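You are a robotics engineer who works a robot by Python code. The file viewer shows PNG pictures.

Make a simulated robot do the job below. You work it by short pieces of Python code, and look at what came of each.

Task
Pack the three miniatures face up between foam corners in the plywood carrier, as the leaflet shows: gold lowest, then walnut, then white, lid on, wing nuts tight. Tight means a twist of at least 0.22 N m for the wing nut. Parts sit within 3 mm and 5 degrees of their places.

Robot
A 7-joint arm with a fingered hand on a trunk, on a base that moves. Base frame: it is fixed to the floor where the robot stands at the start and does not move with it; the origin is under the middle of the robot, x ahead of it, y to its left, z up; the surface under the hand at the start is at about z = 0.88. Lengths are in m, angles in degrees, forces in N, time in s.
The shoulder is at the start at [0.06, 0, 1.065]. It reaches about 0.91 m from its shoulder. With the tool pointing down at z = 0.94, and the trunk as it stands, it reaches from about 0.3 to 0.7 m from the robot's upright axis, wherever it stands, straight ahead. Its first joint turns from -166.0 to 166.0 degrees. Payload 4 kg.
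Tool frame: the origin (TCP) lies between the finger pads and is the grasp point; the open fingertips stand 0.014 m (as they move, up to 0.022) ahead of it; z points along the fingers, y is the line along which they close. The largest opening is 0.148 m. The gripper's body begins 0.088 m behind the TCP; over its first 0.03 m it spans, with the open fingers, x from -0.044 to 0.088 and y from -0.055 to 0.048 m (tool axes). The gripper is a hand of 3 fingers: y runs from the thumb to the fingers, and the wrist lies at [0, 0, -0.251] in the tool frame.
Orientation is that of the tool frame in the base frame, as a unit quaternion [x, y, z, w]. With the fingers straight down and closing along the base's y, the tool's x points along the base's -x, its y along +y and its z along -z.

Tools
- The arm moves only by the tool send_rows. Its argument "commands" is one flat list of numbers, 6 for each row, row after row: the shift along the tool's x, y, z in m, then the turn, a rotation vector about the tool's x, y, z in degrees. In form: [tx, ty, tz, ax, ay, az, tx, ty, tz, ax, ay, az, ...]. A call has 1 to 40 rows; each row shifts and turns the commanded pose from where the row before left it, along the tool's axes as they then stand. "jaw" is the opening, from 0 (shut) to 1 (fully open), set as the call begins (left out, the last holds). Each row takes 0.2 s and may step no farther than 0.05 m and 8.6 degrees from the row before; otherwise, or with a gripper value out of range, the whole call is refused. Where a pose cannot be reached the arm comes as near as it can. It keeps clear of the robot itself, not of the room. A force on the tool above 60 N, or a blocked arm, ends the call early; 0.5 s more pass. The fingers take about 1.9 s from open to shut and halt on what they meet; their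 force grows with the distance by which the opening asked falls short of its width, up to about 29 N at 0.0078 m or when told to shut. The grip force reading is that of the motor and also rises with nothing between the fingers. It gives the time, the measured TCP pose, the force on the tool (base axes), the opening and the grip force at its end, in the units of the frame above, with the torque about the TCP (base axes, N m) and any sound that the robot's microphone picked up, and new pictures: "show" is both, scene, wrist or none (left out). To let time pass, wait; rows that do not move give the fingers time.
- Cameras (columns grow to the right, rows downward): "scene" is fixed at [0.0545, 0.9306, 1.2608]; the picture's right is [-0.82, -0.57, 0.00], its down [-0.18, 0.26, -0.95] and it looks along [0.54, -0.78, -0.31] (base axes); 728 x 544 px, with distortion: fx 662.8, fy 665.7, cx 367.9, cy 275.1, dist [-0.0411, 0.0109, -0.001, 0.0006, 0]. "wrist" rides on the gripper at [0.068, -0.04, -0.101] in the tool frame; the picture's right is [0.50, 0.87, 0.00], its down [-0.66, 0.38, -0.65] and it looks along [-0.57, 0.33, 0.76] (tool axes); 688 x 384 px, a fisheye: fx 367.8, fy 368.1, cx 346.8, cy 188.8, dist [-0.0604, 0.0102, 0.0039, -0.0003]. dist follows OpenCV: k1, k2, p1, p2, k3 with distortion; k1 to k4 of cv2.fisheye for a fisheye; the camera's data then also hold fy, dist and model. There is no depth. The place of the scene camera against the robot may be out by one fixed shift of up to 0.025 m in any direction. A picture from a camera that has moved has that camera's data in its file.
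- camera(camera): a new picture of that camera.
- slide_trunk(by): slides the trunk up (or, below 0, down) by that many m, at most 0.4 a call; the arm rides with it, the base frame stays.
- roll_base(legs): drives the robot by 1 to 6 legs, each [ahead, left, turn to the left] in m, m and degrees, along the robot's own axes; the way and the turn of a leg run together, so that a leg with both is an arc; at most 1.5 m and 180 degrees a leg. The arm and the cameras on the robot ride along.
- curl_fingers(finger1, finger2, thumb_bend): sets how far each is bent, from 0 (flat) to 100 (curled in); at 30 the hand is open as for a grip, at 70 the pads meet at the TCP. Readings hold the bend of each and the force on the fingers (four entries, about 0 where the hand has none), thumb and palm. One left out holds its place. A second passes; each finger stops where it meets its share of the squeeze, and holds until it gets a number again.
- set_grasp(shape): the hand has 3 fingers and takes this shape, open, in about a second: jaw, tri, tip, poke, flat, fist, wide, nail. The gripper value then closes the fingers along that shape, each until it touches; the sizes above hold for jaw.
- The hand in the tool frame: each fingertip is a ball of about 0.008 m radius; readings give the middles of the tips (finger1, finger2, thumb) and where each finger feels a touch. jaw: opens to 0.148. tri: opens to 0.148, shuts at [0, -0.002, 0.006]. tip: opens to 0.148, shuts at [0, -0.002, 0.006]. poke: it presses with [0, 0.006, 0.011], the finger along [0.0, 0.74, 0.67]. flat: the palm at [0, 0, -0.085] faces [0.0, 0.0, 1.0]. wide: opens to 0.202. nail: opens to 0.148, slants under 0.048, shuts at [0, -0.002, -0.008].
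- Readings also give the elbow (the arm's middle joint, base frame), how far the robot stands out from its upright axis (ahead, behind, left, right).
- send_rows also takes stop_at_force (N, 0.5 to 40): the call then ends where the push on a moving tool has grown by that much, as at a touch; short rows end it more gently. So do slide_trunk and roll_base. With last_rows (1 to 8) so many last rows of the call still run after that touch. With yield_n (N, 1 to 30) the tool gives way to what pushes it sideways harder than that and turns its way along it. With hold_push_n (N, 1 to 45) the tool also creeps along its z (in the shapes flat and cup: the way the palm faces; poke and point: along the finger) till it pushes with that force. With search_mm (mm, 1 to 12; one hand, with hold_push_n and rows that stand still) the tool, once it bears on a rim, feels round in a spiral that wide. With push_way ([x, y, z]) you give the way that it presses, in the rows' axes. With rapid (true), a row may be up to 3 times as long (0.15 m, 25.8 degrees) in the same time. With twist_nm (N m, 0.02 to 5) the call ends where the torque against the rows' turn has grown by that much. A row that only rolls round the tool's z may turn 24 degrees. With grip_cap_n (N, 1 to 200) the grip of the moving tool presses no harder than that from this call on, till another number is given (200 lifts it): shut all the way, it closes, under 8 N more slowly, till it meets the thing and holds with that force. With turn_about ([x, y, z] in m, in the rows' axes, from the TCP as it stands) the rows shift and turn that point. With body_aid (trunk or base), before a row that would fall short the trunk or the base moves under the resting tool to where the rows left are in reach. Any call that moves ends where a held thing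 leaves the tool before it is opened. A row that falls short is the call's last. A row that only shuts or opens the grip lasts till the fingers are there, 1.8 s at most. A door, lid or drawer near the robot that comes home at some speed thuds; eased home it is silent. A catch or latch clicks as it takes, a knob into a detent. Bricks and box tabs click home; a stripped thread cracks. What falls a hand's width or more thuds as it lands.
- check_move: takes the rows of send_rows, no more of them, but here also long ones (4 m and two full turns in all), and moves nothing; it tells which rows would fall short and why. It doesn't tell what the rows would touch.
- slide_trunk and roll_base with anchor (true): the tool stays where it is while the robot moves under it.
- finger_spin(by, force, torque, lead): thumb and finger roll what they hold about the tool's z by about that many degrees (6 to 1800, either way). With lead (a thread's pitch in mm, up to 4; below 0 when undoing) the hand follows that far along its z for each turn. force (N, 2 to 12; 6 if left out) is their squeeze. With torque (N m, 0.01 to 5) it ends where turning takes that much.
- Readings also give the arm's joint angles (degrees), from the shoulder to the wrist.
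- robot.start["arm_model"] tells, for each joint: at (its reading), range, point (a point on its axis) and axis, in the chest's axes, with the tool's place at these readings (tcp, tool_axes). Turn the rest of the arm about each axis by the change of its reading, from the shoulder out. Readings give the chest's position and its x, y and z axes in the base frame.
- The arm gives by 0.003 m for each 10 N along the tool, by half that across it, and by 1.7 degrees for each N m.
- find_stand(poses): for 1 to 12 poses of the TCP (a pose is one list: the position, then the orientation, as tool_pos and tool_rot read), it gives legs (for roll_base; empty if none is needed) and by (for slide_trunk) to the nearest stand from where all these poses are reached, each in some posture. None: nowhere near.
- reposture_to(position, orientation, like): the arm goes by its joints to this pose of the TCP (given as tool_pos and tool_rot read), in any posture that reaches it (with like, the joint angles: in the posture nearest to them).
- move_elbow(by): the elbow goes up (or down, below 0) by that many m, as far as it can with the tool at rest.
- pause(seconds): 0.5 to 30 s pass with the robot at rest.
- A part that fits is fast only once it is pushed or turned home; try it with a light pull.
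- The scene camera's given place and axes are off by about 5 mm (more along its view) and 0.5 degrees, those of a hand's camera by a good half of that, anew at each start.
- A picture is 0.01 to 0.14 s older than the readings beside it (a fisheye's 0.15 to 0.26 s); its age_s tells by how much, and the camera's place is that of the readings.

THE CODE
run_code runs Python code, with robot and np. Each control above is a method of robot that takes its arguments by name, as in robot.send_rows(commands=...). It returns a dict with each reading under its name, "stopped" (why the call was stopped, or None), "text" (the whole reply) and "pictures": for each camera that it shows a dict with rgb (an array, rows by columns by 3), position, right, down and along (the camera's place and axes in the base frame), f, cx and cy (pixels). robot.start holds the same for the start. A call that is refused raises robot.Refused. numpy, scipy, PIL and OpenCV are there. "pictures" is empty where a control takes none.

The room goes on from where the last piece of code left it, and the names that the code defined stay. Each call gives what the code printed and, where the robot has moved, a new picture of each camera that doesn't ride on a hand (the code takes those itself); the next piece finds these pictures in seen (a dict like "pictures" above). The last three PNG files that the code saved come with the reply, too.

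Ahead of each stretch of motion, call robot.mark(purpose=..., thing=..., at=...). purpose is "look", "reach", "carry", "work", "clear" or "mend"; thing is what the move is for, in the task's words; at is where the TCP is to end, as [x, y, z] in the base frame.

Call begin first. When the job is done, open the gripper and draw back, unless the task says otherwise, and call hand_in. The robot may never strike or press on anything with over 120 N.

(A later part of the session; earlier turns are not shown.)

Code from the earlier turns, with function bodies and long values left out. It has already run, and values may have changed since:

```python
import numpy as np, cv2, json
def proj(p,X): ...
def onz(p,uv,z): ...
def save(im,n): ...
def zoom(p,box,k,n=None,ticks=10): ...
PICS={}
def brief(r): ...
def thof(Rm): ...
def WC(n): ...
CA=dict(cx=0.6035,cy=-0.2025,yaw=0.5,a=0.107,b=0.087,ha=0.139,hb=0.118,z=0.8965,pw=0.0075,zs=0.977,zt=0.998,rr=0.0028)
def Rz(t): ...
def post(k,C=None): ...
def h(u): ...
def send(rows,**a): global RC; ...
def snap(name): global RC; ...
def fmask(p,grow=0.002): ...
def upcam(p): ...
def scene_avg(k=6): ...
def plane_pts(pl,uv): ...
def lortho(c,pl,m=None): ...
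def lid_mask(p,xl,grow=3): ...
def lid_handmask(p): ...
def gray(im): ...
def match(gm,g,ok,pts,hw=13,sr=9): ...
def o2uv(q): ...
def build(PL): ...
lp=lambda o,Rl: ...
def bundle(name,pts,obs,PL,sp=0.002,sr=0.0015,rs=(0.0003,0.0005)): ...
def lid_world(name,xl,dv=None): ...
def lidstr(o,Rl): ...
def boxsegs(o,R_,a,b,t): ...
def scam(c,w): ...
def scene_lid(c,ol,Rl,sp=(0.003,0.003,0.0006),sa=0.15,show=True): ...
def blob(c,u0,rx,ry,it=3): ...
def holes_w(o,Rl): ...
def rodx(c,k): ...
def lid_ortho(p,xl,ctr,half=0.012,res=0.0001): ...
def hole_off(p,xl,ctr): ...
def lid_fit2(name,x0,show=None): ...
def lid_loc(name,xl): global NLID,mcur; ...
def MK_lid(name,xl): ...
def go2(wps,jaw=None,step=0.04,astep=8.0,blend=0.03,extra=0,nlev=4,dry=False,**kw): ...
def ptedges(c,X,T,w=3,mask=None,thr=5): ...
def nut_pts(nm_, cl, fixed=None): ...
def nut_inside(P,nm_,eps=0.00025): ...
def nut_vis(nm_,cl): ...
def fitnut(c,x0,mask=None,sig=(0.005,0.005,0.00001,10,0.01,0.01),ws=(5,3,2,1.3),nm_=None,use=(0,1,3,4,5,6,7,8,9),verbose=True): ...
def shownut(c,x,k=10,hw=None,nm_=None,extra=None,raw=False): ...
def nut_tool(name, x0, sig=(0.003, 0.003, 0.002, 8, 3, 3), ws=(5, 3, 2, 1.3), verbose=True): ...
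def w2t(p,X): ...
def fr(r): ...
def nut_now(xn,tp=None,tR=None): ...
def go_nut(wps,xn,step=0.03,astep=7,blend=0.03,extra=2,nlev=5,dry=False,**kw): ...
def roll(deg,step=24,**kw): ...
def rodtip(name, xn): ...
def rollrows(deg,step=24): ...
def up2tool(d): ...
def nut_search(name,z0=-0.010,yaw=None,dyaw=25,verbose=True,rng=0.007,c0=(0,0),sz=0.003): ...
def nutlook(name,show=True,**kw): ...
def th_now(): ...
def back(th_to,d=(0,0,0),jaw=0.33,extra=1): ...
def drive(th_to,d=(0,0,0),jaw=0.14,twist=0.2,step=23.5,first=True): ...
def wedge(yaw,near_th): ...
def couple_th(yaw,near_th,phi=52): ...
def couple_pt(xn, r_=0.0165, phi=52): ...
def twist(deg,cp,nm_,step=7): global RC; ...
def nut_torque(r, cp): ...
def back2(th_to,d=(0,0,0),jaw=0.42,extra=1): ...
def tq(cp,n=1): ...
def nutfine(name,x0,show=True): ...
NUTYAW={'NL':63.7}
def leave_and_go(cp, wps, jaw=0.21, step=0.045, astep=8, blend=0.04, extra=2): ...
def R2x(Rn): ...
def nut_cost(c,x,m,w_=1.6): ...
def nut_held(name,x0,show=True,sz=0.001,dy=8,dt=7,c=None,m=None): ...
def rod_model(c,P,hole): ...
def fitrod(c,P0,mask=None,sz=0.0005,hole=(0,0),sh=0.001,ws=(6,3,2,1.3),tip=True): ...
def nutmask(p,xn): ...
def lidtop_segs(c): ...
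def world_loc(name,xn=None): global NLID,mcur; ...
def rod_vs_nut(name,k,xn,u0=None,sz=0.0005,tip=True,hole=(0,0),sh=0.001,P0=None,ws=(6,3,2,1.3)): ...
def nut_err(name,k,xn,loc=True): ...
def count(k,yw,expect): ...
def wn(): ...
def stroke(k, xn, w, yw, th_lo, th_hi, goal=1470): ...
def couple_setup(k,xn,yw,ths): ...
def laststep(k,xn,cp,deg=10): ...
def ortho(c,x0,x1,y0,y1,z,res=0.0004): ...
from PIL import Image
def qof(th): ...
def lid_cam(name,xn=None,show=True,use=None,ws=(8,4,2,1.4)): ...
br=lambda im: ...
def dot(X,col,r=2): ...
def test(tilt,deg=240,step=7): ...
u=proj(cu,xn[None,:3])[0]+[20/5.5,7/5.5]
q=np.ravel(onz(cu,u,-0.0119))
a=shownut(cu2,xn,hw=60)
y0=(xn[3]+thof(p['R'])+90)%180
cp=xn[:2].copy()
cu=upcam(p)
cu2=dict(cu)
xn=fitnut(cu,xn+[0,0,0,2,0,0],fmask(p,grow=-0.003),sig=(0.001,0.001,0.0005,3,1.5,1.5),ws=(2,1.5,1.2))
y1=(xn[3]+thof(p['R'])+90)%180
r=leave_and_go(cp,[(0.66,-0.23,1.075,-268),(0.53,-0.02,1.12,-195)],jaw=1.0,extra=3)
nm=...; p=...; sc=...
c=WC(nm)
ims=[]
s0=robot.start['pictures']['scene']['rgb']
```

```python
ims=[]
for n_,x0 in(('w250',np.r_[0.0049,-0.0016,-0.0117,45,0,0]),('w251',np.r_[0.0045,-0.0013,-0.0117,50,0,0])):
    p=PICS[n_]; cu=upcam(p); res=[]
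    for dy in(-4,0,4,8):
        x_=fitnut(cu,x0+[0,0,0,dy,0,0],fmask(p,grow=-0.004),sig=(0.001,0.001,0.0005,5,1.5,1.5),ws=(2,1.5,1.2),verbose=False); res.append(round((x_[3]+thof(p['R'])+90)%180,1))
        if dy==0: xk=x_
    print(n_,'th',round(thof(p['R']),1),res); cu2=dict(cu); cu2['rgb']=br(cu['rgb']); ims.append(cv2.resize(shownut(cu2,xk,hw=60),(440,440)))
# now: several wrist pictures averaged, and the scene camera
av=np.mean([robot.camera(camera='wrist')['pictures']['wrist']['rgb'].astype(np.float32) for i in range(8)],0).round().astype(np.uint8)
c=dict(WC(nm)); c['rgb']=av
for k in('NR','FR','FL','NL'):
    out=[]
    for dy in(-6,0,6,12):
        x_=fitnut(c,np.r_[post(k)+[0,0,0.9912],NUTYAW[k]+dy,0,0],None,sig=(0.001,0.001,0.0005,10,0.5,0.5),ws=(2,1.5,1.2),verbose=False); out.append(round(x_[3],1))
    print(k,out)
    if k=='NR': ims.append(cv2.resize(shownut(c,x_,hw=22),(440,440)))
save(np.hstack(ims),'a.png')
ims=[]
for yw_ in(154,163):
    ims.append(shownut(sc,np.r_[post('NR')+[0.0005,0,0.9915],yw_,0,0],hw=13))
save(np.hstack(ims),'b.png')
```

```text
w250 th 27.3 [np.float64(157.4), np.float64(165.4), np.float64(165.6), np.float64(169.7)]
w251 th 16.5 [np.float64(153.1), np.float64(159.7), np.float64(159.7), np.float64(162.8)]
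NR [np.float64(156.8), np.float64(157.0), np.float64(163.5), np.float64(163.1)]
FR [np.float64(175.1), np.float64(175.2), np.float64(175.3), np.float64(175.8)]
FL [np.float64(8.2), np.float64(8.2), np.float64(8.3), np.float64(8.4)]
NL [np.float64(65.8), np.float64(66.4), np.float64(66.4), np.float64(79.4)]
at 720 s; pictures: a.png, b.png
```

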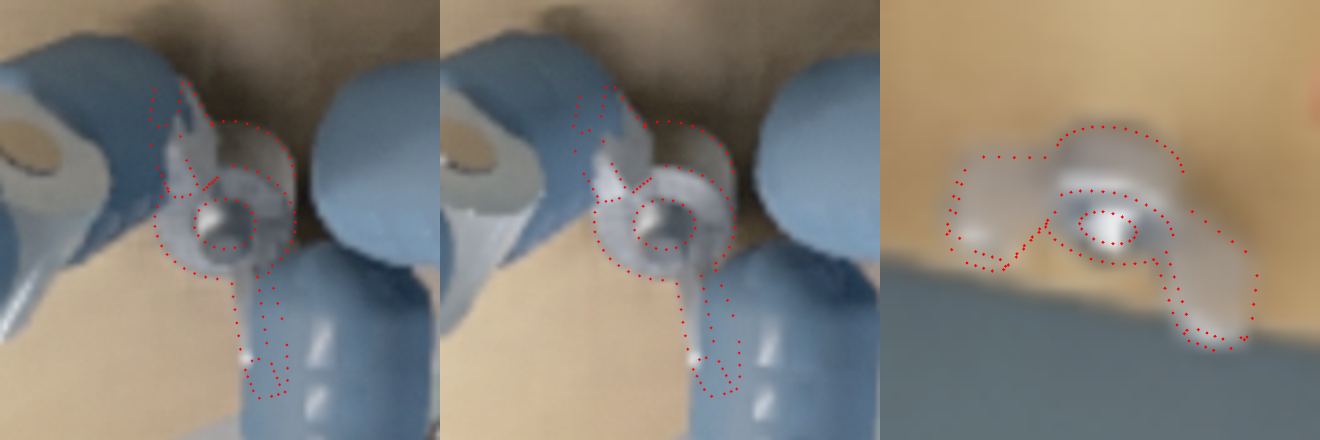

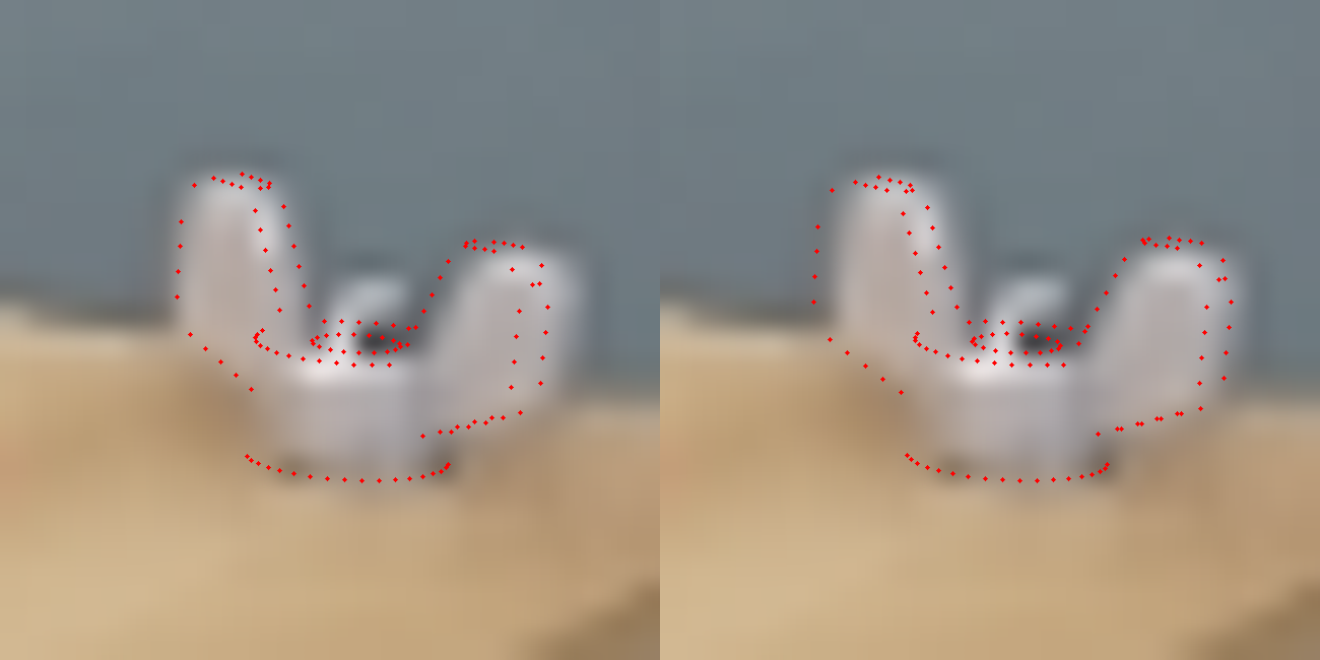

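Request:
hand_in()

```text
Handed in.
```

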